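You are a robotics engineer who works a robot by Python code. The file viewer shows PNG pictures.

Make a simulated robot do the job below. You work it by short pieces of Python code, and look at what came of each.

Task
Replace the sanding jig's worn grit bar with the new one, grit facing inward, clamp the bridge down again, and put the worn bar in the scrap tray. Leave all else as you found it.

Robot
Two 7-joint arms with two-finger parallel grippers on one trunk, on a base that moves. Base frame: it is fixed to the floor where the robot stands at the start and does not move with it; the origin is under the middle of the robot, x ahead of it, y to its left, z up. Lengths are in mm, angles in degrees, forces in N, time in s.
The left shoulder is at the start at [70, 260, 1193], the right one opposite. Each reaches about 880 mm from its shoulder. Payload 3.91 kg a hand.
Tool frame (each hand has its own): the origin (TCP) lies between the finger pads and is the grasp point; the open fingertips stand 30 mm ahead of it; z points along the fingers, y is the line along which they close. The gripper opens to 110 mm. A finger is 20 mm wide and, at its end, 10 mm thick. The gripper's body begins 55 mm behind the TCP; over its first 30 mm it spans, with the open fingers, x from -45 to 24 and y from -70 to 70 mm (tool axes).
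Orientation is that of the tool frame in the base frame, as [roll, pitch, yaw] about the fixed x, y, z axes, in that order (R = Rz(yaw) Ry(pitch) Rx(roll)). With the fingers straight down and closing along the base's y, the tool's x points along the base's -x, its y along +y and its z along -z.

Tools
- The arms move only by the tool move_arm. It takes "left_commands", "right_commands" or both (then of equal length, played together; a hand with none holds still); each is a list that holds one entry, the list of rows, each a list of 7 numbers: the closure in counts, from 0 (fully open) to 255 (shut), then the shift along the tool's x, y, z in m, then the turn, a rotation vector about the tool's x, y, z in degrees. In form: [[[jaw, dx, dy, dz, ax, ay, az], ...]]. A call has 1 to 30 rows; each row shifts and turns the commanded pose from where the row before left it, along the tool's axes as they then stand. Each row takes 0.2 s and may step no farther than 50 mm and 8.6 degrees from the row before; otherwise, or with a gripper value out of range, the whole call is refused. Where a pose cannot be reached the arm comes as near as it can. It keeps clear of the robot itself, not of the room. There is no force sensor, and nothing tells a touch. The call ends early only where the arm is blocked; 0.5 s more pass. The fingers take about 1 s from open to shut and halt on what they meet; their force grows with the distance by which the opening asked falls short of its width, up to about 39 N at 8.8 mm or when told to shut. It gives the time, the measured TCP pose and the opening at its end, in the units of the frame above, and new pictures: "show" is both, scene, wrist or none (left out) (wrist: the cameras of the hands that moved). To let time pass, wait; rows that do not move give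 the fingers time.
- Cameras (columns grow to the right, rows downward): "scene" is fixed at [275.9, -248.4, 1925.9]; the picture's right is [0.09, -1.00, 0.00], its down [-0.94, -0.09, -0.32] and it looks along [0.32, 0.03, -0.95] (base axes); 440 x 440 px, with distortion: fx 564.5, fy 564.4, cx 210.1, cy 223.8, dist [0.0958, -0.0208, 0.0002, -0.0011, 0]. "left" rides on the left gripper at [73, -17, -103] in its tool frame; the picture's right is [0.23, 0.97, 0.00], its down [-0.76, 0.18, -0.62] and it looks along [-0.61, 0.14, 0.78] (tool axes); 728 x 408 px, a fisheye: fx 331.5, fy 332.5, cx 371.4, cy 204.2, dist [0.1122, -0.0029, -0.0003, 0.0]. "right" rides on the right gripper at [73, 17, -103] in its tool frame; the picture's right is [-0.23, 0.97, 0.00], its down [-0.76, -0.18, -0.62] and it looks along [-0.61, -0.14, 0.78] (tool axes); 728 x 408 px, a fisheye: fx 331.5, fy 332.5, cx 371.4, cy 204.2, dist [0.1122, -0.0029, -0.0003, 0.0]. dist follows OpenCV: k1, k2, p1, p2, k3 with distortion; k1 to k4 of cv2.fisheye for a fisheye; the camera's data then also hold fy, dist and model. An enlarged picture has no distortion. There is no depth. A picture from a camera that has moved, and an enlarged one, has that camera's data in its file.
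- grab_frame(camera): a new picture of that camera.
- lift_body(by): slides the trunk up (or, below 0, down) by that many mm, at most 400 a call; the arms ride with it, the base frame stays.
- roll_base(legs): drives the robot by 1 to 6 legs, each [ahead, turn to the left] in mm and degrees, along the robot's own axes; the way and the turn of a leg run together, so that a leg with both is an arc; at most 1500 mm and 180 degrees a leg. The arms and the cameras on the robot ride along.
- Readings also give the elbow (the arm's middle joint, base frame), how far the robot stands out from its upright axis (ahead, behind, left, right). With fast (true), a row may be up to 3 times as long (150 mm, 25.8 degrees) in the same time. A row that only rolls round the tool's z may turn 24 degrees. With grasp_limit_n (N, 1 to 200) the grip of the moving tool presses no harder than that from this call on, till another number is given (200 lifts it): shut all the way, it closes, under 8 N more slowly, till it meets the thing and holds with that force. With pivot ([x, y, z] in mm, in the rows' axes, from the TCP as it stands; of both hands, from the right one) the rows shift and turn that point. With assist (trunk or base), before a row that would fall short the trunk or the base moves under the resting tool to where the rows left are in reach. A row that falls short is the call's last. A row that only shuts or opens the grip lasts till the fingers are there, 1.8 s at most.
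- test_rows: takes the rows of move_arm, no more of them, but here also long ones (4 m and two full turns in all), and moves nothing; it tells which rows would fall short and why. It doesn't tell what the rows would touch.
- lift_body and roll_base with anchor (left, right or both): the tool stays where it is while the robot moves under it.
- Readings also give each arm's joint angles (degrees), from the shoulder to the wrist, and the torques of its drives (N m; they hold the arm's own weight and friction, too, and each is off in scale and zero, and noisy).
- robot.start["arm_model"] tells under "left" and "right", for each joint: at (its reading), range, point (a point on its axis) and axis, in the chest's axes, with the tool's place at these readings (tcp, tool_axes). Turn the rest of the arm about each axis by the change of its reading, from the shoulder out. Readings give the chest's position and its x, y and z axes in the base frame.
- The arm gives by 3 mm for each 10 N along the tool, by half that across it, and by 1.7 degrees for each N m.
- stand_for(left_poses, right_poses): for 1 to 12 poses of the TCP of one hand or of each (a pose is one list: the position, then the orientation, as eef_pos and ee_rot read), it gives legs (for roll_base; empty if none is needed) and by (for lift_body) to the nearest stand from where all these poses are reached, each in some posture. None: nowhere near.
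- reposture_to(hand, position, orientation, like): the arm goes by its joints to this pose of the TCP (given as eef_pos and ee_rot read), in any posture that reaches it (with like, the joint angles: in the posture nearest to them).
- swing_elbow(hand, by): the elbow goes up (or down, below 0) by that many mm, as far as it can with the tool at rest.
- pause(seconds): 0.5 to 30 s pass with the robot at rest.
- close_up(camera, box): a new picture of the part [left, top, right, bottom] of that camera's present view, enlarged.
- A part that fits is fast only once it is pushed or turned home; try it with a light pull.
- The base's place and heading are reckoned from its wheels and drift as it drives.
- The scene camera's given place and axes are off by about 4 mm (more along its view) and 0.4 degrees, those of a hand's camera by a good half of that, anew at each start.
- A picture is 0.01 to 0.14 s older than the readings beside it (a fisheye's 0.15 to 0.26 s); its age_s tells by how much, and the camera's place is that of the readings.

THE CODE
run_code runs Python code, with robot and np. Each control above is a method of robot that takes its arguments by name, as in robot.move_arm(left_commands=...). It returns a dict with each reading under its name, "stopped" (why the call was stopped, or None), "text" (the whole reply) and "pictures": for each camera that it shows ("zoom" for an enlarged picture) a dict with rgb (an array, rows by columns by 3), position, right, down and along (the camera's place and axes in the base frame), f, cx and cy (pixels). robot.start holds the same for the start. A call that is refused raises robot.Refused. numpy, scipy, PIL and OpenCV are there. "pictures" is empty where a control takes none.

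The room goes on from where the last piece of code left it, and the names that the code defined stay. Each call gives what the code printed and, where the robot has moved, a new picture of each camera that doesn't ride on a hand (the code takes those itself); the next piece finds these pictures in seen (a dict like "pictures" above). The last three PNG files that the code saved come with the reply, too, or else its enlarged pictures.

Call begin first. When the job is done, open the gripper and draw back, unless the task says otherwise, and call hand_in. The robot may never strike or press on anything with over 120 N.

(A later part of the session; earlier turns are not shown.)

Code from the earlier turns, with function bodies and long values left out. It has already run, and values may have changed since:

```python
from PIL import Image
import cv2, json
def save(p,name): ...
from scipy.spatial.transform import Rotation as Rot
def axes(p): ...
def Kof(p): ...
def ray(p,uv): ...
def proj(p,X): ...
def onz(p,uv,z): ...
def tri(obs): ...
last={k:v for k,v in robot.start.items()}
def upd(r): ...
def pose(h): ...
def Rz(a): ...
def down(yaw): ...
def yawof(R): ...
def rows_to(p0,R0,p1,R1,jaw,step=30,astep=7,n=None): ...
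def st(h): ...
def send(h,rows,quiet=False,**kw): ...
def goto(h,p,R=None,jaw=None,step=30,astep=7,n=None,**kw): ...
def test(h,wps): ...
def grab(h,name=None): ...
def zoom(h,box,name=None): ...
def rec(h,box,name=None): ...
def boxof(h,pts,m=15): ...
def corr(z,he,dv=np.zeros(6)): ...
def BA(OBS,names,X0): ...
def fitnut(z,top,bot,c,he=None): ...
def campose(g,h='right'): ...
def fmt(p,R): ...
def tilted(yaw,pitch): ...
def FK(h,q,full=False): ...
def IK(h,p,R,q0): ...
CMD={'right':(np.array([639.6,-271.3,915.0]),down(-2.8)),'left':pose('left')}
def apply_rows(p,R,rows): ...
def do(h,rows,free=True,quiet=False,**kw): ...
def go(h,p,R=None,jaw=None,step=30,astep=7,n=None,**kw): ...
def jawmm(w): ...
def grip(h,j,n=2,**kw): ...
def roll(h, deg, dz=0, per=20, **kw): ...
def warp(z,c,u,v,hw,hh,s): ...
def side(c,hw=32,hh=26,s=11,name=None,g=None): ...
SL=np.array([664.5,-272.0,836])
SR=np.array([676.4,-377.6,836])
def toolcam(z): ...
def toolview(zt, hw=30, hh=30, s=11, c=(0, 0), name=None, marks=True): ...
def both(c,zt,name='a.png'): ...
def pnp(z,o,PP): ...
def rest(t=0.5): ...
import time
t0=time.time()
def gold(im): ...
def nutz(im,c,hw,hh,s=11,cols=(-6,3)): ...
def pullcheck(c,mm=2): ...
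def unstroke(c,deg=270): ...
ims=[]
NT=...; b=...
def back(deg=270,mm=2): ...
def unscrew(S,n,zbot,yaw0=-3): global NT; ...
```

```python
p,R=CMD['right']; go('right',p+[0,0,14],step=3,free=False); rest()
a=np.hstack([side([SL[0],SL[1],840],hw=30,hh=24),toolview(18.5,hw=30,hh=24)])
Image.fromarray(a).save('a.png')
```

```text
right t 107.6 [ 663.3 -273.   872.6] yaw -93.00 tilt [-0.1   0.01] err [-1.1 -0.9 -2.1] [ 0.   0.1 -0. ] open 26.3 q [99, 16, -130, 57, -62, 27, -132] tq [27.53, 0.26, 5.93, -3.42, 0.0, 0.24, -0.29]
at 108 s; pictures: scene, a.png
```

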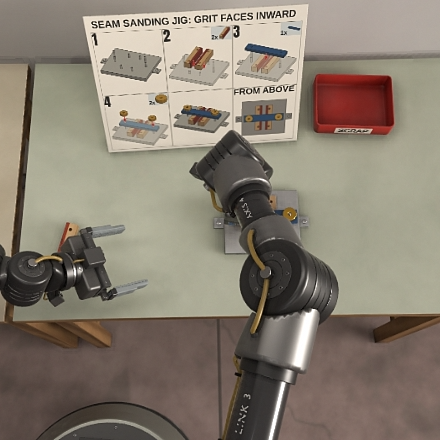

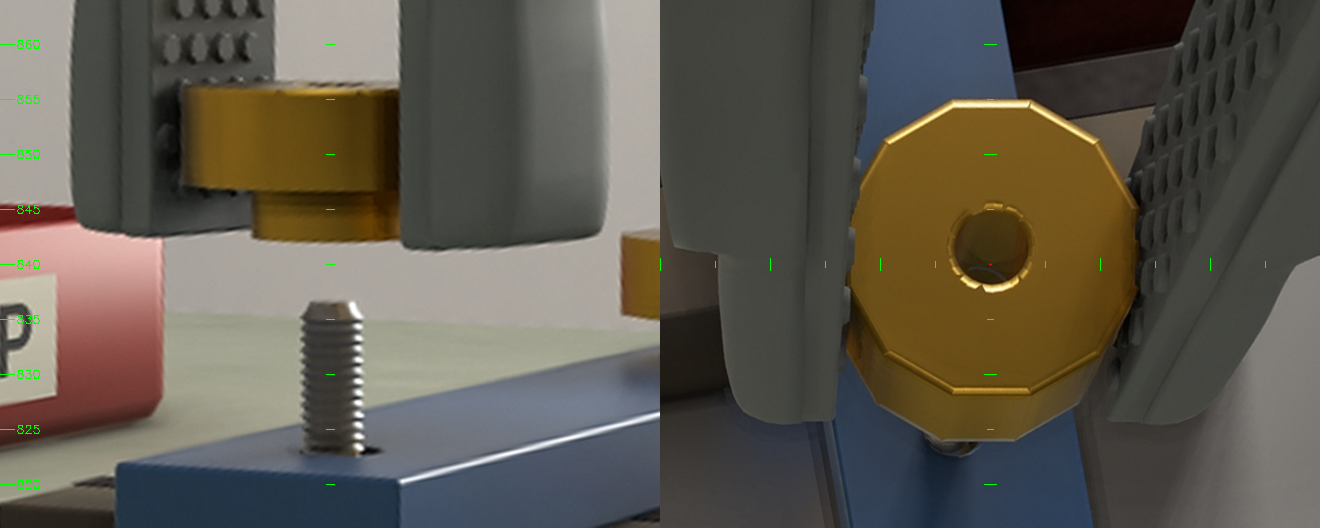

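```python
NLp=np.array([545,-270.]);NRp=np.array([555,-360.])
go('right',[SL[0],SL[1],900]); roll('right',-90,per=23,quiet=True)
go('right',[*NLp,890],down(90)); go('right',[*NLp,860],down(0)); go('right',[*NLp,814],down(0),step=15); rest()
a=np.hstack([side([*NLp,792],hw=30,hh=24),toolview(18.5,hw=30,hh=24)])
Image.fromarray(a).save('a.png')
```

```text
right t 108.7 [ 662.4 -272.5  898.9] yaw -93.10 tilt [-0.09  0.11] err [-2.1 -0.5 -1.1] [ 0.1  0.1 -0.1] open 26.3 q [100, 16, -126, 56, -66, 26, -134] tq [27.75, 0.16, 5.71, -2.64, 0.14, 0.14, -0.18]
right t 113.3 [ 546.4 -270.1  888.4] yaw 89.80 tilt [ 0. -0.] err [ 1.4 -0.1 -1.6] [-0.  -0.  -0.2] open 26.3 q [100, 33, -115, 96, -70, 6, 63] tq [23.14, -0.89, 8.31, -0.31, 0.13, 0.07, -0.31]
right t 116.3 [ 546.2 -270.6  858.4] yaw -0.00 tilt [-0.1 -0. ] err [ 1.2 -0.6 -1.6] [-0.   0.1 -0. ] open 26.3 q [91, 33, -108, 92, -73, 1, 149] tq [23.53, 0.68, 8.46, 0.49, 0.02, 0.24, -0.2]
right t 117.5 [ 545.7 -270.5  810.9] yaw -0.10 tilt [ 0.3 -0. ] err [ 0.7 -0.5 -3.1] [-0.  -0.3 -0.1] open 26.3 q [89, 32, -111, 90, -68, -1, 148] tq [23.67, 1.37, 7.82, 0.93, 0.19, 0.12, -0.26]
at 118 s; pictures: scene, a.png
```

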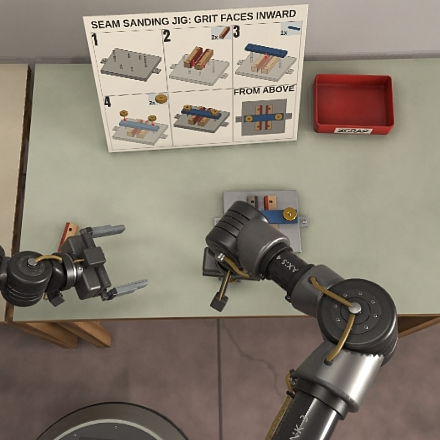

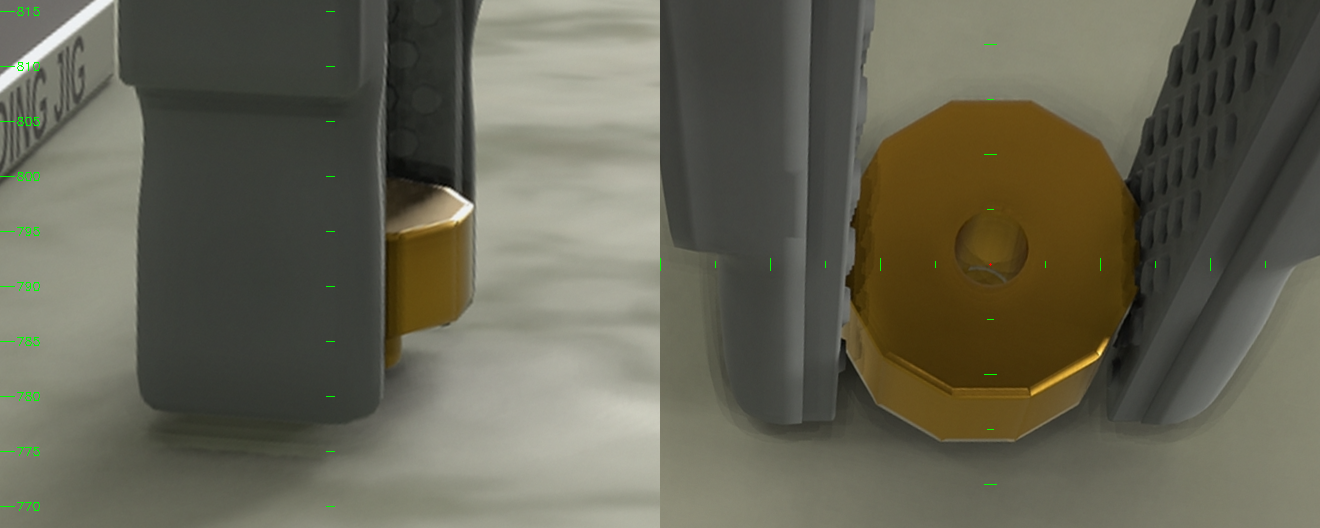

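```python
def do(h,rows,free=True,quiet=False,**kw):
    r=send(h,rows,quiet=True,**kw)
    p,R=apply_rows(*CMD[h],rows); pm,Rm=pose(h)
    e=pm-p; er=(Rm*R.inv()).as_rotvec(degrees=True)
    if r['stopped']: CMD[h]=(pm,Rm); st(h); raise RuntimeError('stopped')
    if free: p=p+(0.35 if np.linalg.norm(e)<4 else 0.8)*e; R=Rot.from_rotvec(0.3*er,degrees=True)*R
    CMD[h]=(p,R)
    if not quiet: print(h,'t',last['clock'],fmt(pm,Rm),'err',e.round(1),er.round(1),'open',last[h+'_opening'],'q',np.round(last[h+'_joint angles']).astype(int).tolist(),'tq',last[h+'_joint torques'])
    return r
def rel(h,d,**kw): return go(h,CMD[h][0]+np.array(d,float),**kw)
rel('right',[0,0,-1.8],n=2); rest()
a=side([*NLp,792],hw=30,hh=24)
grip('right',jawmm(42),n=1); rel('right',[0,0,25],step=10); rest()
b=side([*NLp,792],hw=30,hh=24)
Image.fromarray(np.hstack([a,b])).save('a.png')
go('right',[*NLp,890]);go('right',[SR[0],SR[1],880],down(-3));go('right',[SR[0],SR[1],865],down(-3),step=10);rest()
a=np.hstack([side([SR[0],SR[1],835],hw=30,hh=24),toolview(29,hw=30,hh=24)])
Image.fromarray(a).save('b.png')
```

```text
right t 118.6 [ 544.2 -270.3  812.6] yaw -0.10 tilt [ 0.3 -0. ] err [-0.9 -0.2  0.9] [-0.  -0.2 -0.1] open 26.3 q [89, 32, -111, 90, -68, -1, 148] tq [23.25, 0.49, 8.06, 0.26, 0.15, 0.06, -0.21]
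right t 119.7 [ 544.3 -270.4  812.3] yaw -0.10 tilt [ 0.3 -0. ] err [-0.5 -0.2  0.3] [-0.  -0.2 -0.1] open 42.0 q [88, 32, -111, 90, -68, -1, 148] tq [23.51, 0.76, 8.23, 0.48, 0.18, 0.17, -0.21]
right t 120.7 [ 543.4 -268.9  834. ] yaw -0.10 tilt [ 0.4 -0. ] err [-1.2  1.3 -3.1] [-0.  -0.2 -0. ] open 42.0 q [91, 33, -110, 92, -70, 0, 149] tq [24.03, -0.01, 7.53, -0.37, 0.01, 0.21, -0.26]
right t 122.1 [ 545.9 -270.8  888.5] yaw -0.10 tilt [ 0.3 -0. ] err [ 0.9 -0.8 -1.5] [-0.  -0.1 -0. ] open 42.0 q [97, 33, -112, 95, -72, 4, 151] tq [24.0, -0.26, 8.15, -0.58, 0.24, 0.05, -0.24]
right t 124.0 [ 676.6 -377.5  879.9] yaw -3.10 tilt [-0.39  0.12] err [ 0.2  0.1 -0.1] [ 0.1  0.4 -0.1] open 42.0 q [92, 18, -126, 34, -70, 30, 114] tq [28.5, 0.95, 4.81, -2.55, 0.18, 0.12, -0.17]
right t 124.8 [ 677.1 -376.9  864.9] yaw -3.00 tilt [0.11 0.09] err [ 0.7  0.7 -0.1] [ 0.1 -0.1  0. ] open 42.0 q [92, 19, -129, 38, -66, 30, 118] tq [28.2, 0.57, 4.93, -2.88, 0.09, 0.09, -0.22]
at 125 s; pictures: scene, a.png, b.png
```

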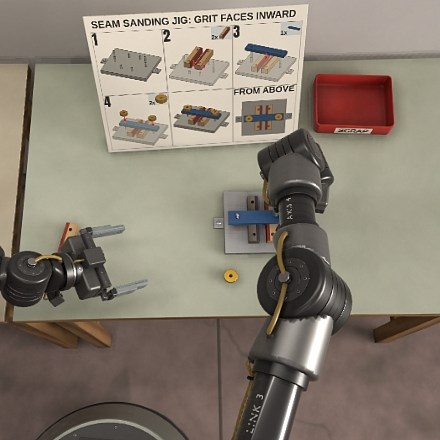

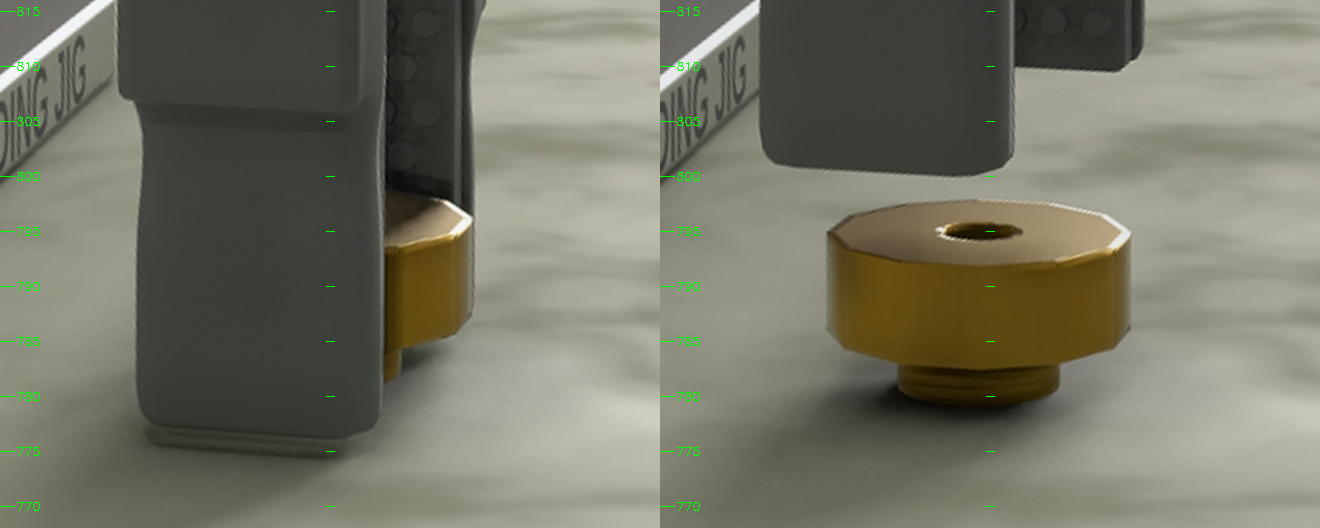

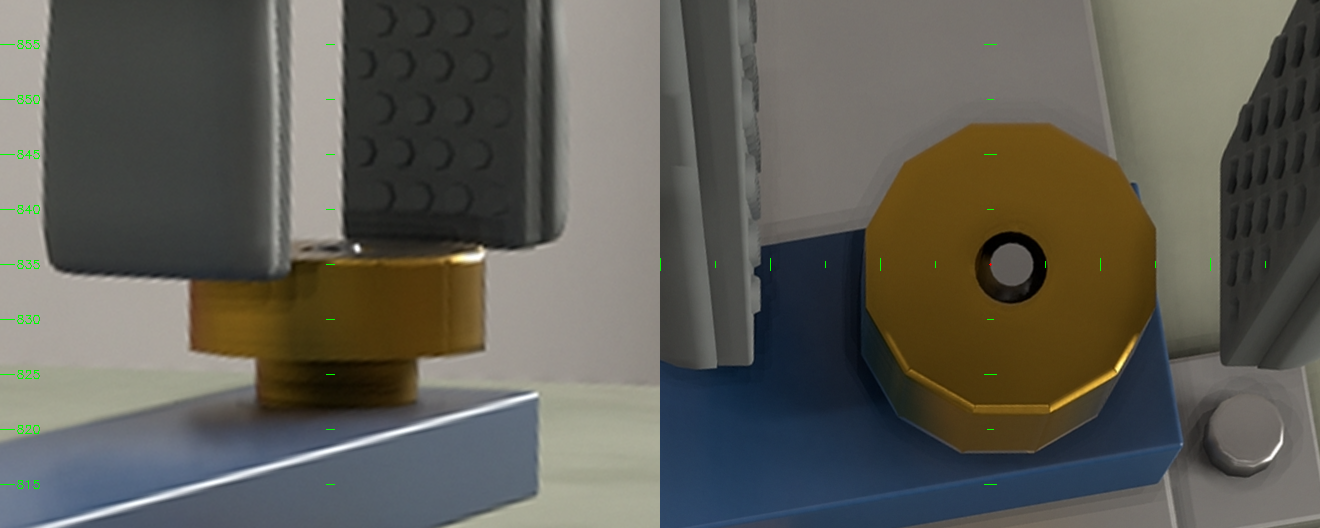

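```python
print(fmt(*CMD['right']))
SRc=CMD['right'][0]+[0,-1.7,0]
go('right',[SRc[0],SRc[1],854.8],down(-3),step=5);rest()
a=np.hstack([side([SR[0],SR[1],835],hw=30,hh=24),toolview(18.5,hw=30,hh=24)])
Image.fromarray(a).save('b.png')
test('right',[(CMD['right'][0],down(a)) for a in (60,120,180,240,267)])
```

```text
[ 676.6 -377.4  865. ] yaw -3.00 tilt [0.03 0.03]
right t 126.2 [ 675.8 -380.   854.2] yaw -3.00 tilt [0.11 0.09] err [-0.8 -0.9 -0.6] [ 0.1 -0.1  0. ] open 42.0 q [91, 19, -129, 36, -65, 31, 117] tq [28.57, 0.47, 4.6, -2.99, 0.17, 0.04, -0.19]
every row is in reach
at 127 s; pictures: scene, b.png
```

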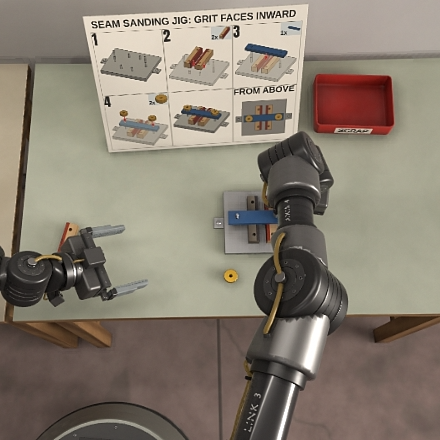

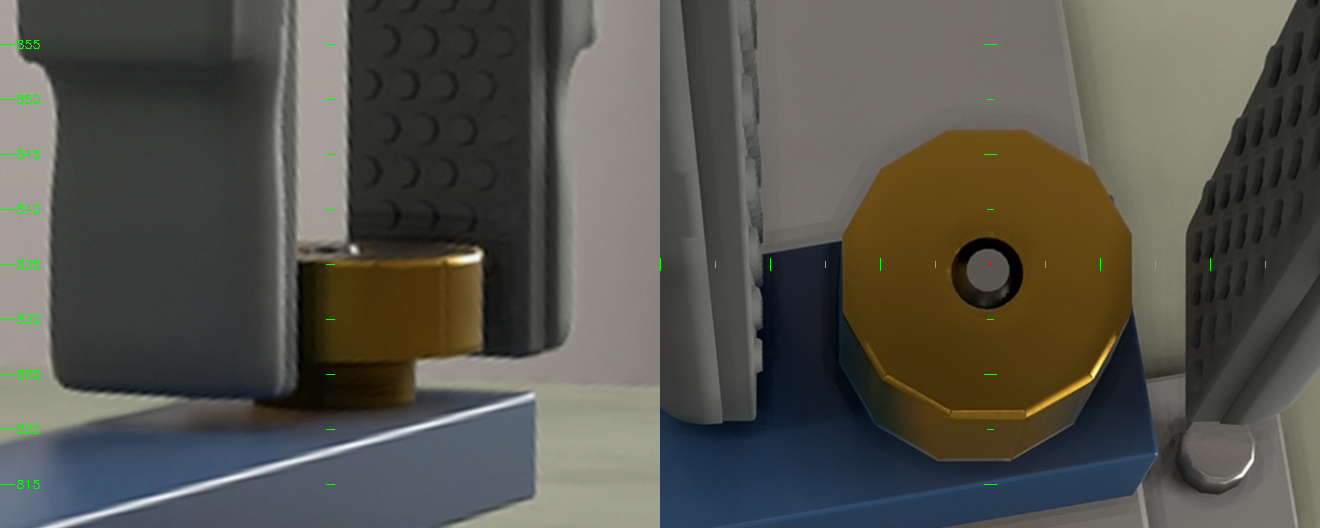

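```python
SRc=np.array([676.3,-378.6,836]); NT=0
zbot,free=unscrew(SRc,3,821.9)
```

```text
right t 131.8 [ 676.6 -379.4  855.7] yaw -92.70 tilt [-0.01 -0.2 ] err [ 0.5 -0.9  0.2] [-0.2  0.   0.3] open 26.2 q [94, 19, -136, 42, -59, 34, -146] tq [27.74, -1.58, 5.54, -2.58, 0.69, 0.33, -0.27]
  nut z [836.18 822.  ] pulled [836.18 822.  ] tcp z 855.7
right t 137.7 [ 676.7 -379.2  854. ] yaw -3.10 tilt [-0.1   0.01] err [ 0.4 -0.7 -0.9] [ 0.1  0.1 -0.2] open 42.1 q [88, 17, -121, 27, -73, 26, 108] tq [28.1, 1.01, 4.26, -2.49, 0.13, 0.05, -0.29]
right t 143.6 [ 675.8 -379.5  856. ] yaw -93.30 tilt [ 0.08 -0.31] err [-0.6 -1.1  0.5] [-0.3 -0.1 -0.3] open 26.1 q [94, 19, -137, 42, -58, 34, -145] tq [30.47, -2.57, 6.55, -3.24, 1.4, 0.46, -0.28]
  nut z [836.36 822.64] pulled [836.27 822.55] tcp z 856.0
right t 150.3 [ 675.7 -379.1  854.6] yaw -2.90 tilt [ 0.1  -0.01] err [-0.5 -0.6 -0.5] [-0.1 -0.2  0. ] open 42.2 q [87, 17, -119, 26, -74, 25, 107] tq [28.57, 1.33, 4.1, -2.64, 0.0, 0.05, -0.3]
right t 155.8 [ 677.2 -380.1  855. ] yaw -92.90 tilt [-0.1  -0.09] err [ 0.7 -1.3 -1.7] [-0.1  0.1  0.1] open 26.4 q [94, 19, -137, 42, -59, 35, -146] tq [29.85, -2.07, 5.52, -3.32, 1.35, 0.56, -0.27]
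  nut z [837.09 823.45] pulled [837.09 823.45] tcp z 855.0
right t 161.5 [ 677.8 -379.1  855.2] yaw -3.10 tilt [-0.01 -0.1 ] err [ 1.2 -0.  -1.3] [-0.1 -0.  -0.2] open 42.1 q [88, 17, -121, 28, -72, 26, 109] tq [29.24, 1.16, 4.29, -2.57, 0.0, 0.11, -0.13]
strokes 3
at 162 s; pictures: scene, a.png
```

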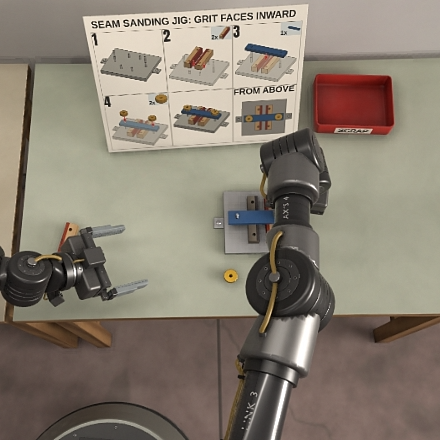

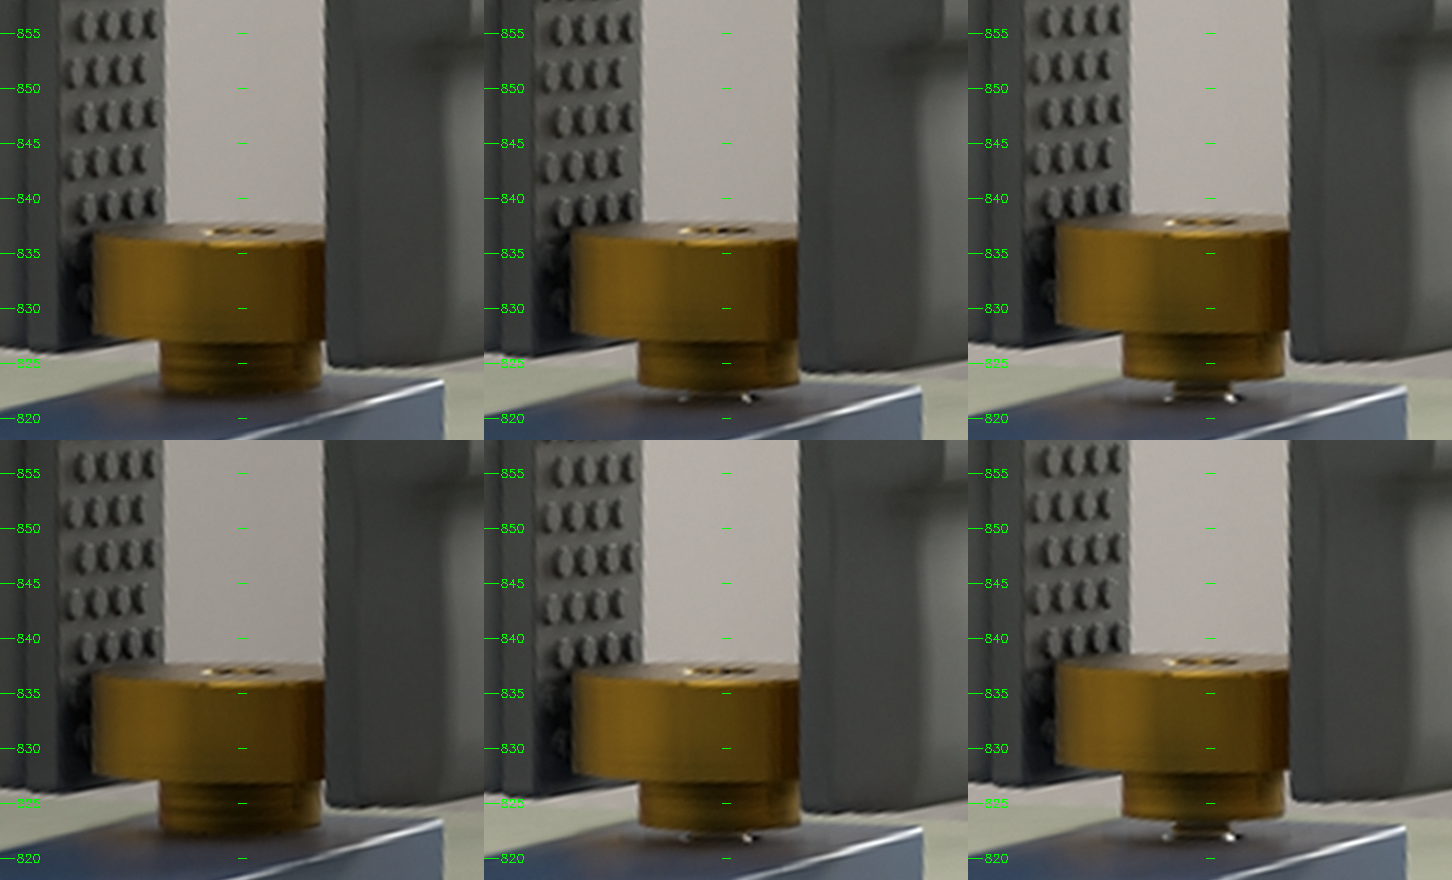

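```python
SRc=np.array([676.5,-379.0,836])
zbot,free=unscrew(SRc,4,zbot)
```

```text
right t 166.7 [ 675.2 -380.3  856.6] yaw -92.90 tilt [-0.02 -0.3 ] err [-1.5 -1.5 -0.4] [-0.3  0.   0.2] open 26.2 q [95, 19, -138, 44, -58, 35, -144] tq [27.54, -2.33, 5.64, -2.55, 0.86, 0.83, -0.23]
  nut z [837.82 824.09] pulled [837.82 824.  ] tcp z 856.6
right t 172.3 [ 675.9 -378.4  856.7] yaw -3.10 tilt [-0.11 -0.19] err [-0.4  0.1 -0.2] [-0.2  0.1 -0.1] open 42.3 q [89, 18, -120, 29, -73, 26, 108] tq [27.32, 0.2, 4.4, -2.76, 0.11, 0.24, -0.27]
right t 177.4 [ 675.7 -380.4  856.3] yaw -93.00 tilt [-0.11 -0.19] err [-0.6 -1.6 -1.6] [-0.1  0.1 -0.1] open 26.1 q [94, 19, -136, 41, -60, 35, -147] tq [27.22, -1.99, 5.13, -3.49, 1.04, 0.55, -0.31]
  nut z [838.45 824.64] pulled [838.64 824.73] tcp z 856.3
right t 183.0 [ 677.6 -378.8  857. ] yaw -3.30 tilt [ 0.1  -0.01] err [ 1.2 -0.5 -0.5] [ 0.1 -0.2 -0.4] open 42.3 q [88, 17, -119, 27, -74, 25, 107] tq [28.02, 0.79, 3.91, -2.6, 0.16, 0.19, -0.18]
right t 188.4 [ 676.3 -379.8  857.2] yaw -92.90 tilt [-0.1   0.01] err [-0.3 -0.6 -1.3] [0.  0.1 0.1] open 26.4 q [94, 19, -137, 42, -59, 35, -146] tq [27.91, -0.34, 5.03, -3.81, 0.64, 0.35, -0.26]
  nut z [838.91 825.27] pulled [840.55 826.64] tcp z 859.4
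FREE
strokes 6
at 190 s; pictures: scene, a.png
```

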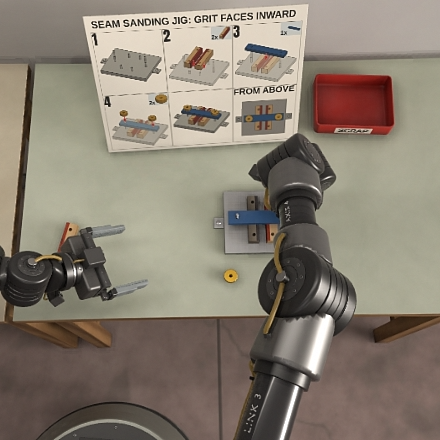

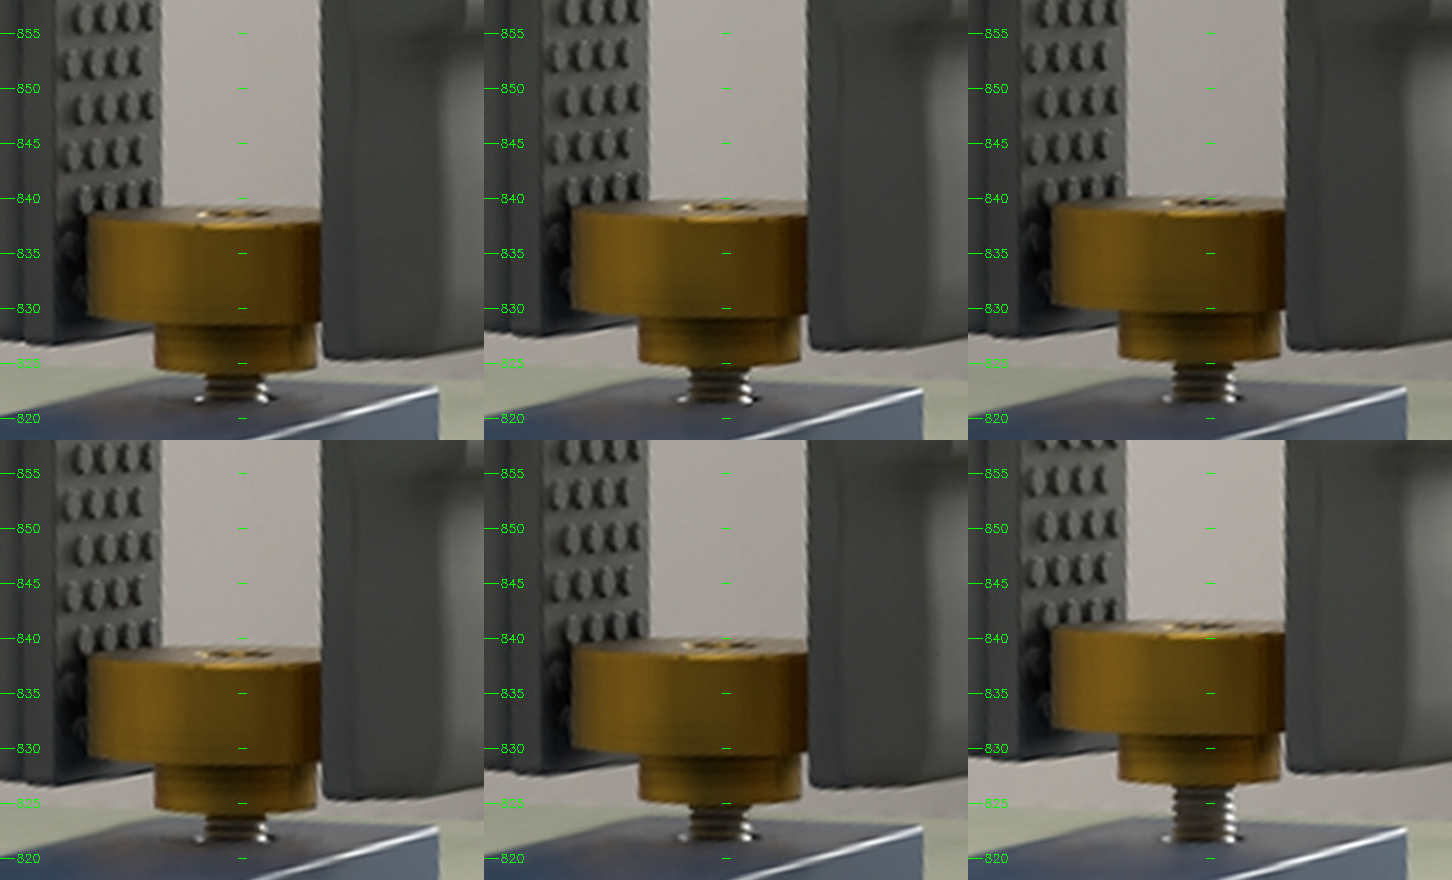

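```python
rel('right',[0,0,15],step=3,free=False); rest()
a=side([SR[0],SR[1],840],hw=30,hh=24)
print(nutz(a,[0,0,840],30,24))
Image.fromarray(a).save('b.png')
rel('right',[0,0,25]); roll('right',-90,per=23,quiet=True)
go('right',[*NRp,890],down(90)); go('right',[*NRp,860],down(0)); go('right',[*NRp,816],down(0),step=15); rest()
a=np.hstack([side([*NRp,792],hw=30,hh=24),toolview(18.5,hw=30,hh=24)])
Image.fromarray(a).save('a.png')
```

```text
right t 191.3 [ 676.4 -379.1  874.1] yaw -92.90 tilt [-0.19  0.21] err [-0.2  0.1 -1.4] [0.2 0.2 0.1] open 26.4 q [96, 20, -137, 44, -60, 36, -146] tq [28.6, 0.02, 4.7, -3.72, 0.07, 0.24, -0.29]
(np.float64(855.6363636363636), np.float64(841.7272727272727))
right t 192.4 [ 675.1 -381.1  899.7] yaw -92.90 tilt [-0.08  0.4 ] err [-1.5 -1.9 -0.8] [0.4 0.1 0.1] open 26.4 q [99, 20, -137, 45, -62, 36, -146] tq [27.83, -0.39, 4.81, -3.93, 0.08, 0.2, -0.25]
right t 197.0 [ 555.  -359.7  888.1] yaw 89.90 tilt [0.  0.3] err [ 0.   0.3 -1.9] [ 0.3 -0.  -0.1] open 26.4 q [100, 42, -114, 90, -72, 8, 48] tq [22.7, -1.34, 8.4, -0.89, 0.09, 0.22, -0.29]
right t 200.1 [ 555.6 -359.8  857.6] yaw 0.00 tilt [-0.1 -0.1] err [ 0.6  0.2 -2.4] [-0.1  0.1  0. ] open 26.4 q [94, 42, -111, 87, -72, 4, 136] tq [23.08, 0.17, 7.9, -0.42, 0.02, 0.26, -0.28]
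right t 201.3 [ 553.8 -359.6  815.4] yaw 0.00 tilt [-0.1 -0.1] err [-1.2  0.4 -0.6] [-0.1  0.1  0. ] open 26.4 q [88, 40, -112, 83, -67, 1, 134] tq [24.41, 1.73, 8.21, 0.87, 0.09, 0.15, -0.2]
at 202 s; pictures: scene, b.png, a.png
```

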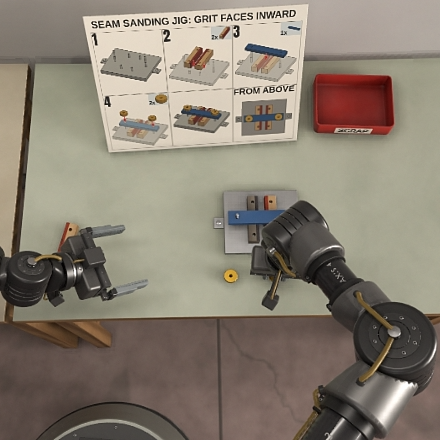

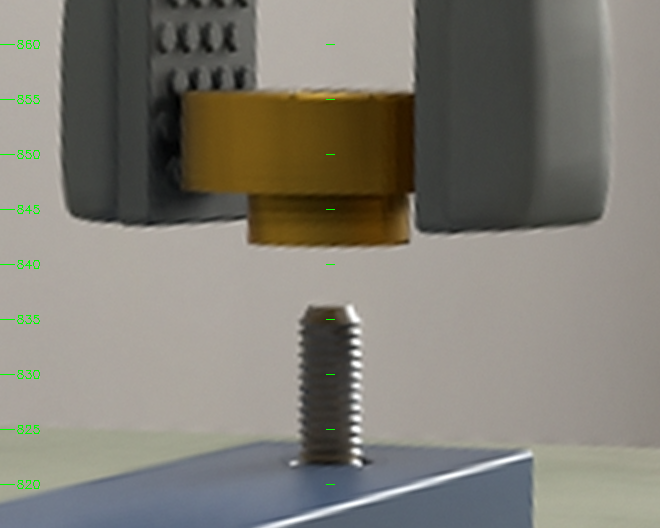

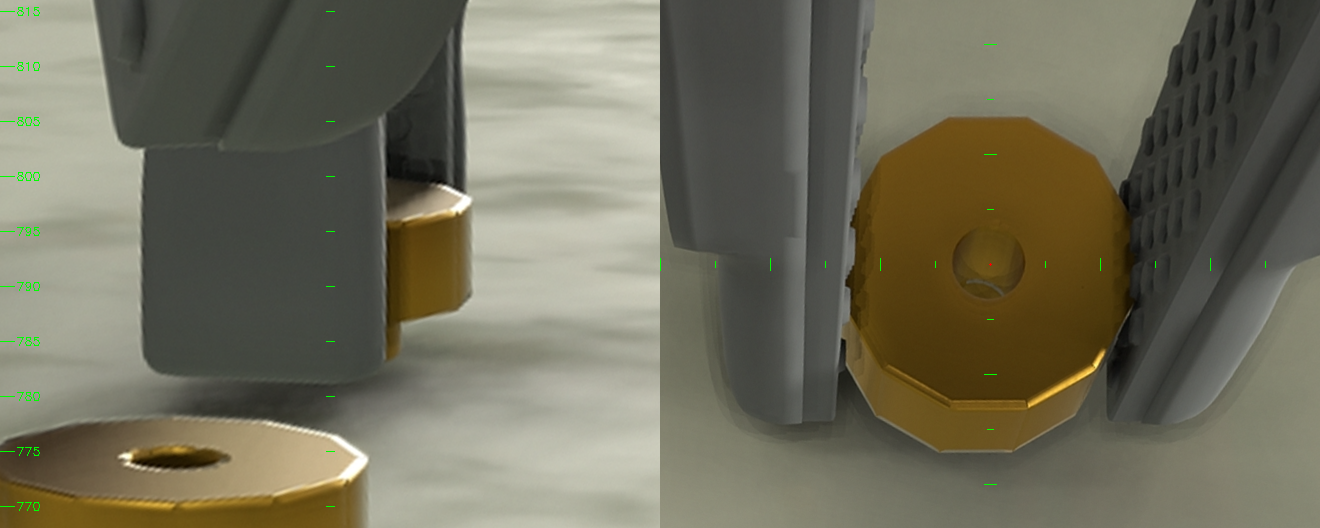

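```python
rel('right',[0,0,-2.6],n=2); grip('right',255,n=1,quiet=True)
grip('right',jawmm(42),n=1); rel('right',[0,0,25],step=10); rest()
b=side([*NRp,792],hw=30,hh=24)
Image.fromarray(b).save('b.png')
JY=6.4; BC=(SL+SRc)/2; print(BC)
go('right',[*NRp,890],down(30));go('right',[BC[0],BC[1],885],down(JY+90),jaw=jawmm(50));rest()
ZB=rec('right',[150,0,560,300],'a.png')
toolview(885-822,hw=45,hh=80,s=6,name='c.png')
```

```text
right t 202.5 [ 555.2 -359.7  811.8] yaw 0.00 tilt [-0.1 -0.1] err [ 0.6  0.2 -1.4] [-0.1  0.1  0. ] open 26.4 q [88, 40, -112, 83, -67, 1, 133] tq [22.66, 0.58, 7.5, -0.12, 0.18, 0.18, -0.27]
right t 203.6 [ 555.6 -360.1  811.8] yaw 0.00 tilt [-0.1 -0.1] err [ 0.6 -0.3 -0.4] [-0.  0.  0.] open 42.3 q [88, 40, -112, 83, -67, 1, 133] tq [22.49, 0.62, 7.89, -0.05, 0.14, 0.14, -0.22]
right t 204.6 [ 555.5 -359.4  839. ] yaw 0.00 tilt [-0.1 -0.1] err [0.3 0.5 1.9] [-0.  0.  0.] open 42.3 q [90, 41, -110, 85, -70, 2, 134] tq [23.36, -0.17, 8.08, 0.25, -0.01, 0.27, -0.25]
[ 670.5 -325.5  836. ]
right t 206.5 [ 554.  -361.4  889.5] yaw 30.20 tilt [0.09 0.05] err [-1.  -1.4 -0.5] [ 0.1 -0.1  0.2] open 42.3 q [98, 42, -114, 90, -72, 6, 107] tq [23.31, -0.73, 8.18, -0.28, 0.02, 0.2, -0.18]
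right t 209.0 [ 669.2 -326.   886.1] yaw 96.20 tilt [0. 0.] err [-1.3 -0.5  1.1] [ 0.  -0.  -0.2] open 50.4 q [97, 19, -128, 50, -65, 27, 29] tq [27.36, 0.39, 5.06, -2.32, 0.25, 0.05, -0.11]
at 210 s; pictures: scene, b.png, a.png, c.png
```

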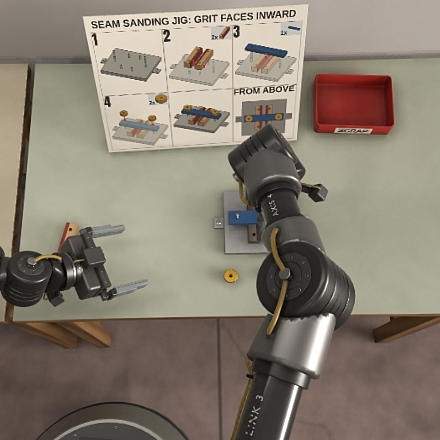

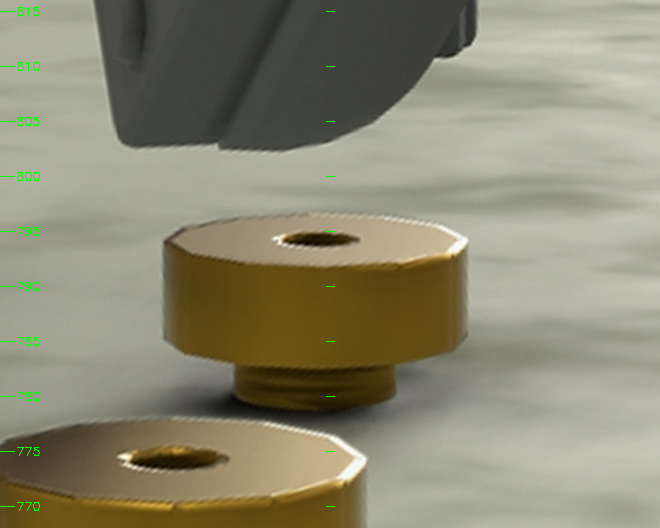

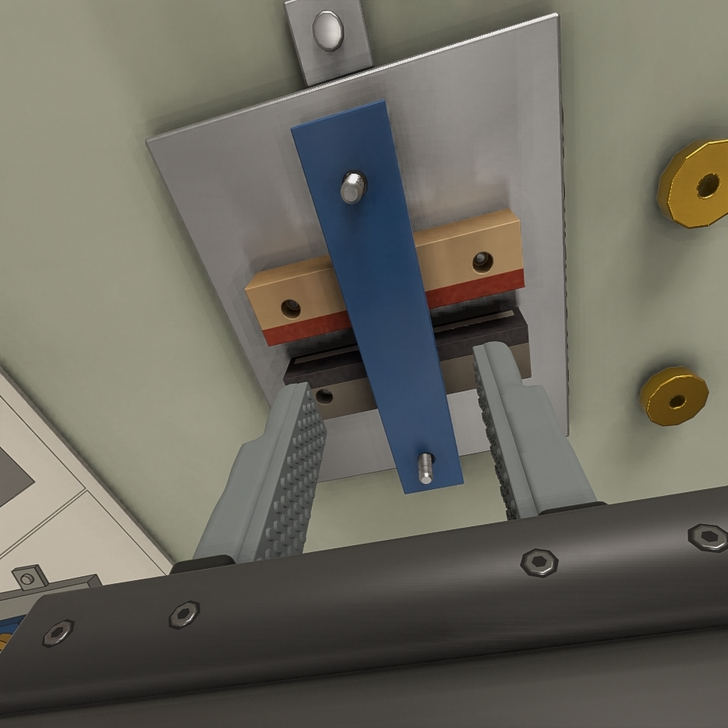

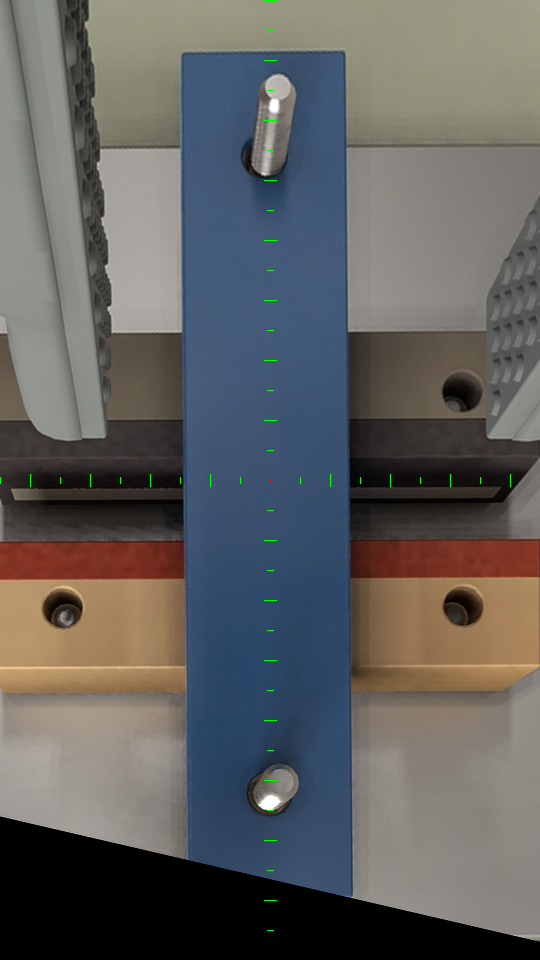

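```python
go('right',[BC[0],BC[1],855],down(96.6),step=15);go('right',[BC[0],BC[1],844.2],down(96.6),step=5);rest()
a=side([BC[0],BC[1],820],hw=50,hh=24,s=9); Image.fromarray(a).save('a.png')
toolview(22.2,hw=45,hh=65,s=7,name='c.png')
```

```text
right t 210.5 [ 670.2 -325.6  854.4] yaw 96.60 tilt [ 0.11 -0.09] err [-0.3 -0.1 -0.6] [-0.1 -0.1  0. ] open 50.4 q [93, 18, -128, 48, -63, 27, 28] tq [27.95, 0.71, 5.28, -2.55, 0.21, 0.0, -0.22]
right t 211.5 [ 672.3 -326.1  844.2] yaw 96.60 tilt [ 0.11 -0.09] err [ 1.8 -0.6  0. ] [-0.1 -0.1  0. ] open 50.4 q [91, 18, -126, 45, -64, 25, 26] tq [27.28, 0.64, 4.47, -2.89, 0.13, 0.17, -0.29]
at 212 s; pictures: scene, a.png, c.png
```

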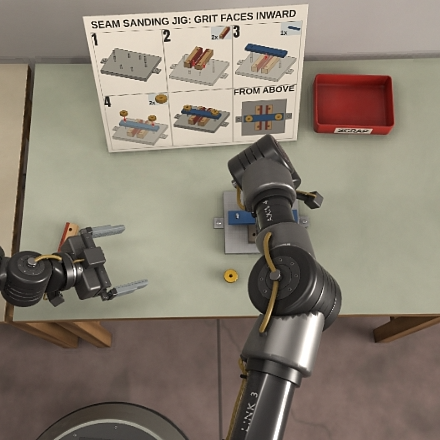

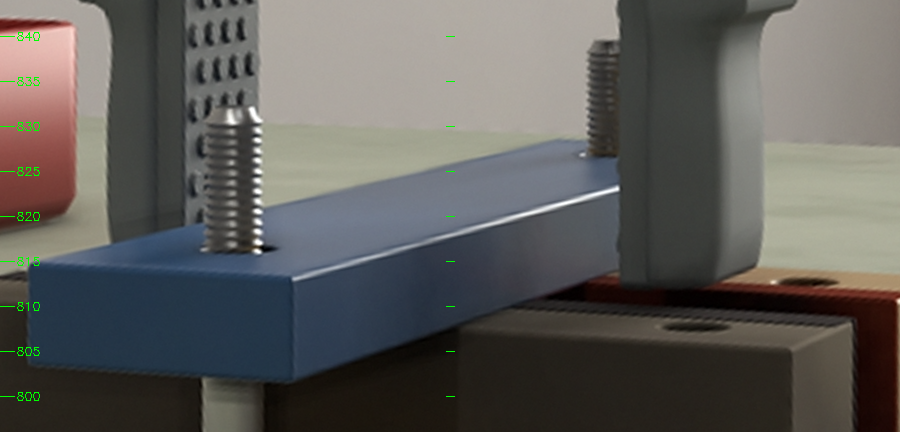

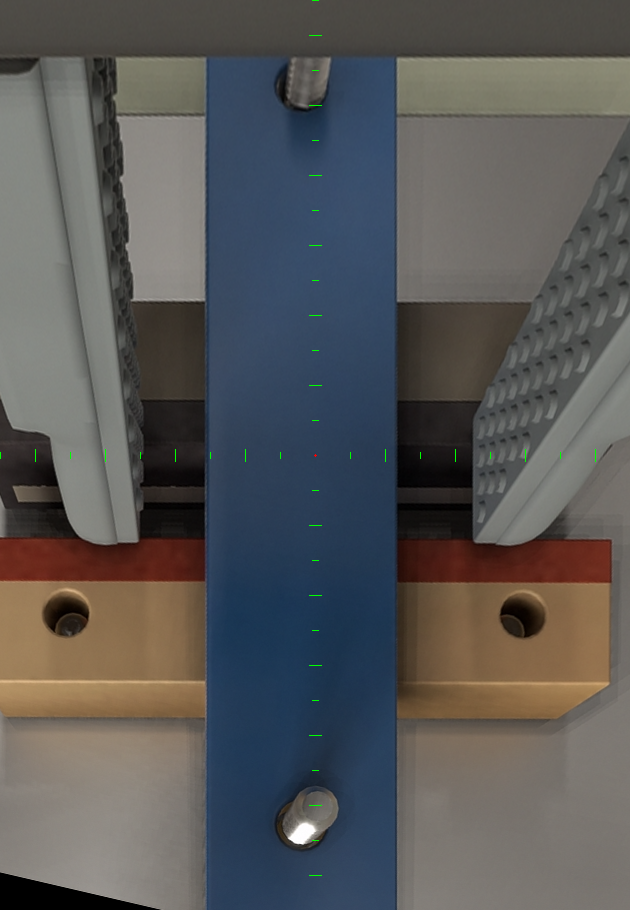

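```python
def adj(right=0,up=0,dz=0,dyaw=0,n=2,**kw):
    p,R=CMD['right']; return go('right',p+R.apply([-up,-right,0])+[0,0,dz],Rz(dyaw)*R,n=n,**kw)
adj(right=-1.7); rest()
a=toolview(22.2,hw=35,hh=65,s=6)
grip('right',255,n=1,free=False); rest()
b=toolview(22.2,hw=35,hh=65,s=6)
BGRASP=CMD['right']
rel('right',[0,0,6],step=2,free=False); rest()
c=toolview(22.2,hw=35,hh=65,s=6)
Image.fromarray(np.hstack([a,b,c])).save('c.png')
side([BC[0],BC[1],825],hw=50,hh=24,s=9,name='a.png')
```

```text
right t 212.7 [ 668.5 -325.9  843.9] yaw 96.60 tilt [ 0.12 -0.19] err [-0.9  0.  -0.3] [-0.2 -0.1  0. ] open 50.4 q [91, 18, -126, 46, -64, 25, 27] tq [28.53, 1.29, 5.2, -2.34, 0.09, 0.04, -0.18]
right t 214.2 [ 668.3 -325.7  844.4] yaw 96.60 tilt [ 0.22 -0.18] err [-0.8  0.2  0.3] [-0.1 -0.2  0. ] open 26.8 q [92, 18, -126, 46, -64, 25, 27] tq [27.29, 0.71, 4.37, -1.89, -0.19, 0.18, -0.21]
right t 215.6 [ 670.2 -324.1  848.7] yaw 96.60 tilt [0.1  0.01] err [ 1.1  1.8 -1.4] [ 0.1 -0.   0. ] open 26.8 q [92, 18, -126, 46, -64, 25, 27] tq [29.23, 0.83, 5.3, -2.81, -0.05, 0.16, -0.22]
at 216 s; pictures: scene, c.png, a.png
```

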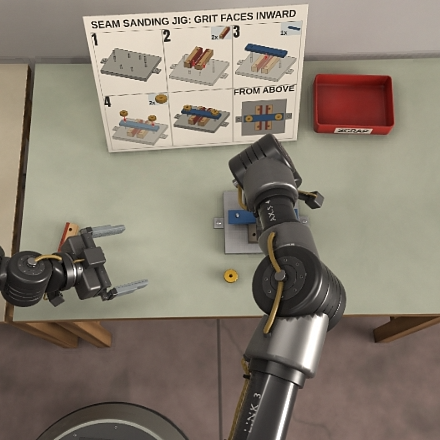

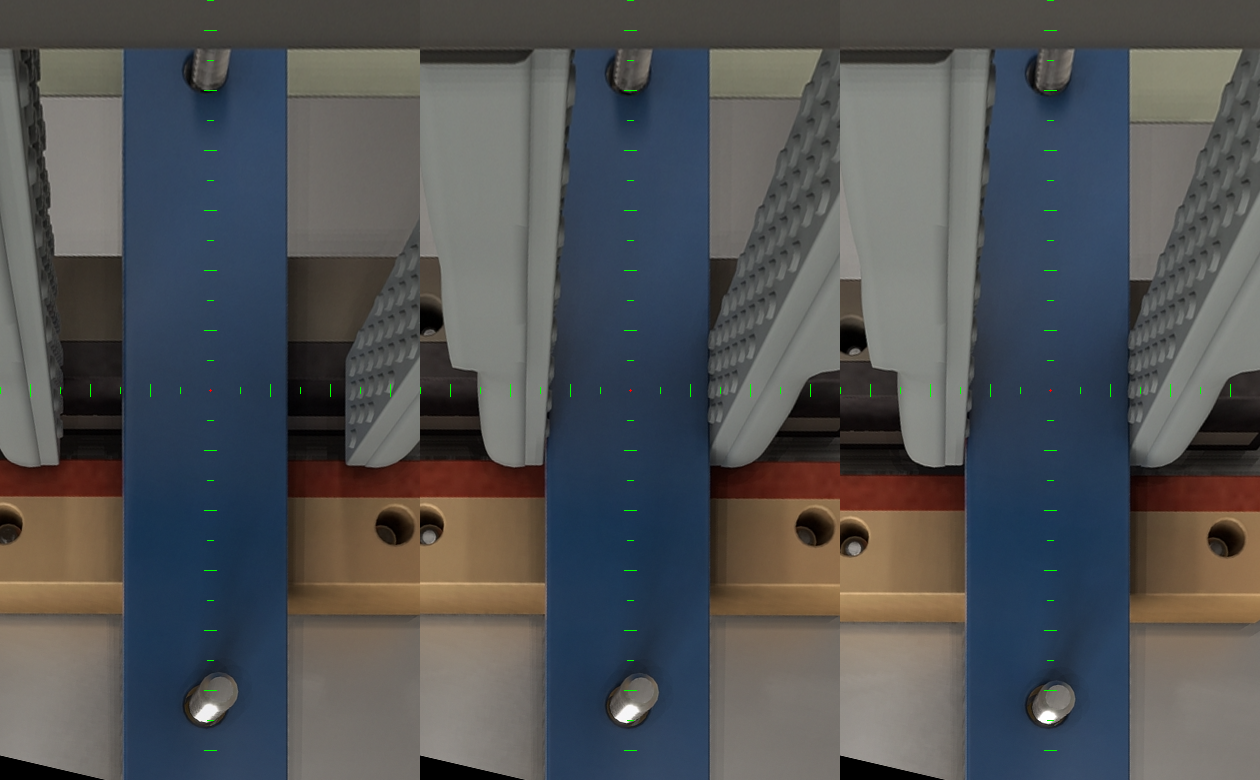

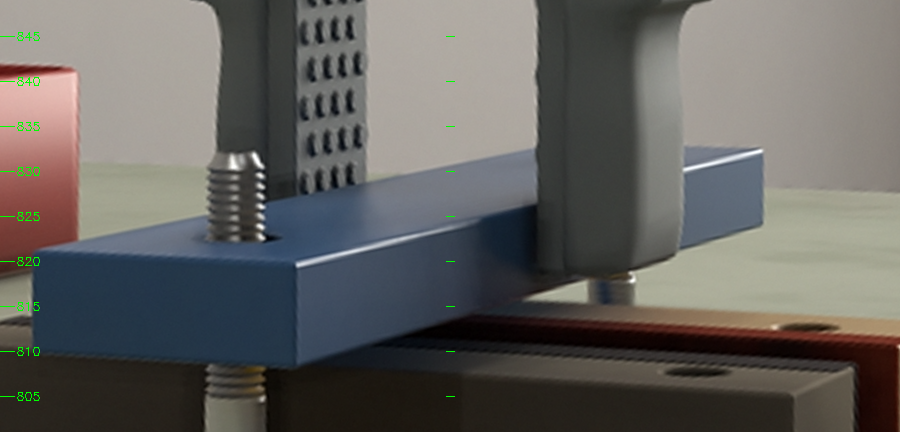

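```python
rel('right',[0,0,8],step=2,free=False); rest()
a=toolview(22.2,hw=35,hh=65,s=6)
rel('right',[0,0,13],step=2,free=False); rest()
b=toolview(22.2,hw=35,hh=65,s=6); REFB=grab('right'); REFBz=rec('right',[150,0,560,300])
Image.fromarray(np.hstack([a,b])).save('c.png')
side([BC[0],BC[1],835],hw=50,hh=24,s=9,name='a.png')
BP=np.array([640,-540.])
test('right',[([BC[0],BC[1],890],down(96.6)),([*BP,890],down(96.6)),([*BP,812],down(96.6))])
```

```text
right t 217.4 [ 670.  -325.7  857.9] yaw 96.60 tilt [0.1  0.01] err [ 0.9  0.2 -0.2] [ 0.1 -0.   0. ] open 26.8 q [93, 18, -125, 47, -65, 25, 27] tq [28.72, 0.45, 5.46, -2.58, 0.02, 0.08, -0.2]
right t 219.6 [ 670.8 -325.9  870.4] yaw 96.60 tilt [0.1  0.01] err [ 1.7  0.  -0.7] [ 0.1 -0.   0. ] open 26.8 q [94, 19, -125, 48, -66, 25, 27] tq [28.9, 0.99, 5.44, -2.4, 0.02, 0.23, -0.34]
every row is in reach
at 220 s; pictures: scene, c.png, a.png
```

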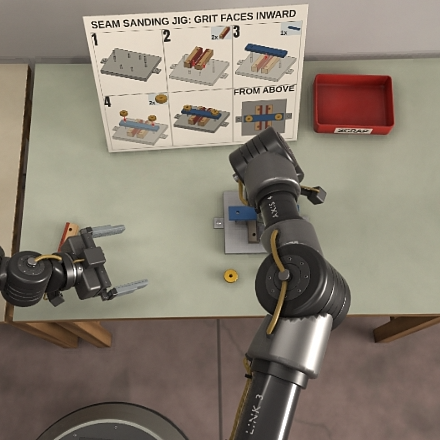

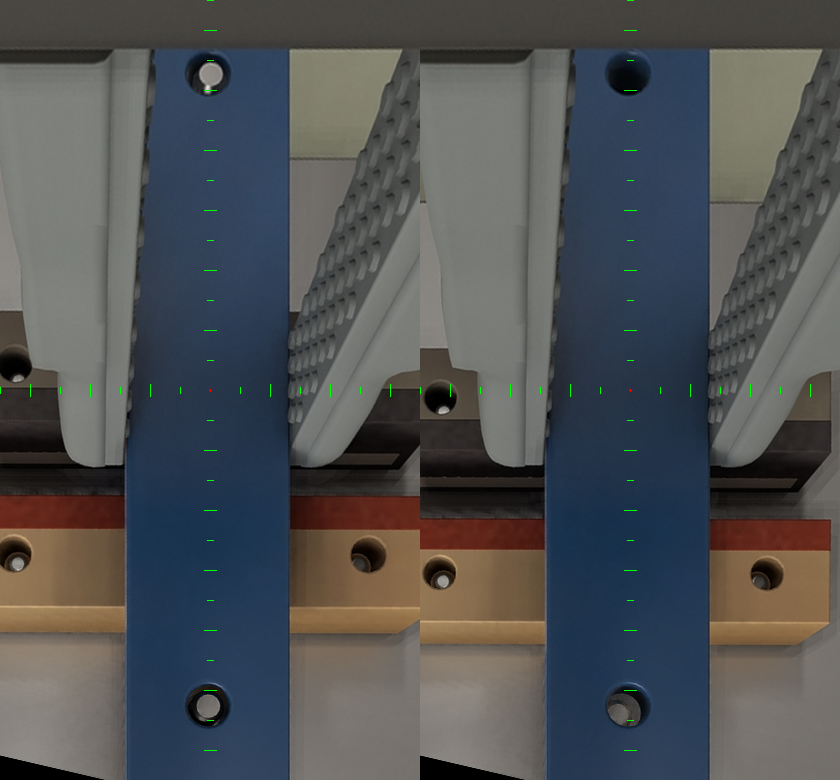

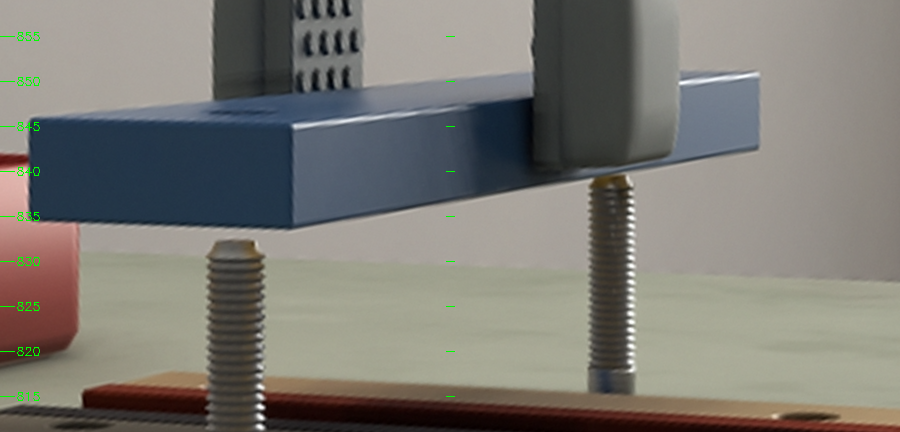

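```python
rel('right',[0,0,20]); go('right',[*BP,890]); go('right',[*BP,822],step=20); go('right',[*BP,816],step=5); rest()
a=toolview(22.2,hw=35,hh=65,s=6); Image.fromarray(a).save('c.png')
side([*BP,792],hw=50,hh=24,s=9,name='a.png'); print(fmt(*campose(grab('right'))))
```

```text
right t 220.8 [ 668.7 -325.3  892.2] yaw 96.60 tilt [0.1  0.01] err [-0.4  0.6  1.1] [ 0.1 -0.   0. ] open 26.8 q [96, 19, -124, 50, -68, 25, 27] tq [28.51, -0.92, 5.37, -3.32, -0.05, 0.23, -0.28]
right t 222.9 [ 640.1 -540.1  890.3] yaw 96.60 tilt [0.1  0.01] err [ 0.1 -0.1  0.3] [ 0.1 -0.  -0. ] open 26.8 q [93, 29, -141, 27, -64, 44, 1] tq [27.1, -0.39, 3.31, -4.12, 0.15, 0.05, -0.24]
right t 224.2 [ 639.2 -539.9  822.5] yaw 96.60 tilt [0.1  0.01] err [-0.8  0.1  0.5] [ 0. -0. -0.] open 26.8 q [84, 26, -145, 21, -53, 49, 8] tq [27.4, 2.3, 2.59, -4.77, 0.07, 0.13, -0.25]
right t 225.0 [ 640.2 -539.2  818.1] yaw 96.60 tilt [0.1  0.01] err [0.2 0.8 2.1] [ 0. -0. -0.] open 26.8 q [83, 26, -146, 20, -52, 50, 10] tq [27.13, 1.86, 2.19, -5.31, 0.13, 0.04, -0.31]
[ 641.2 -539.2  816.7] yaw 96.59 tilt [-0.09 -0.13]
at 225 s; pictures: scene, c.png, a.png
```

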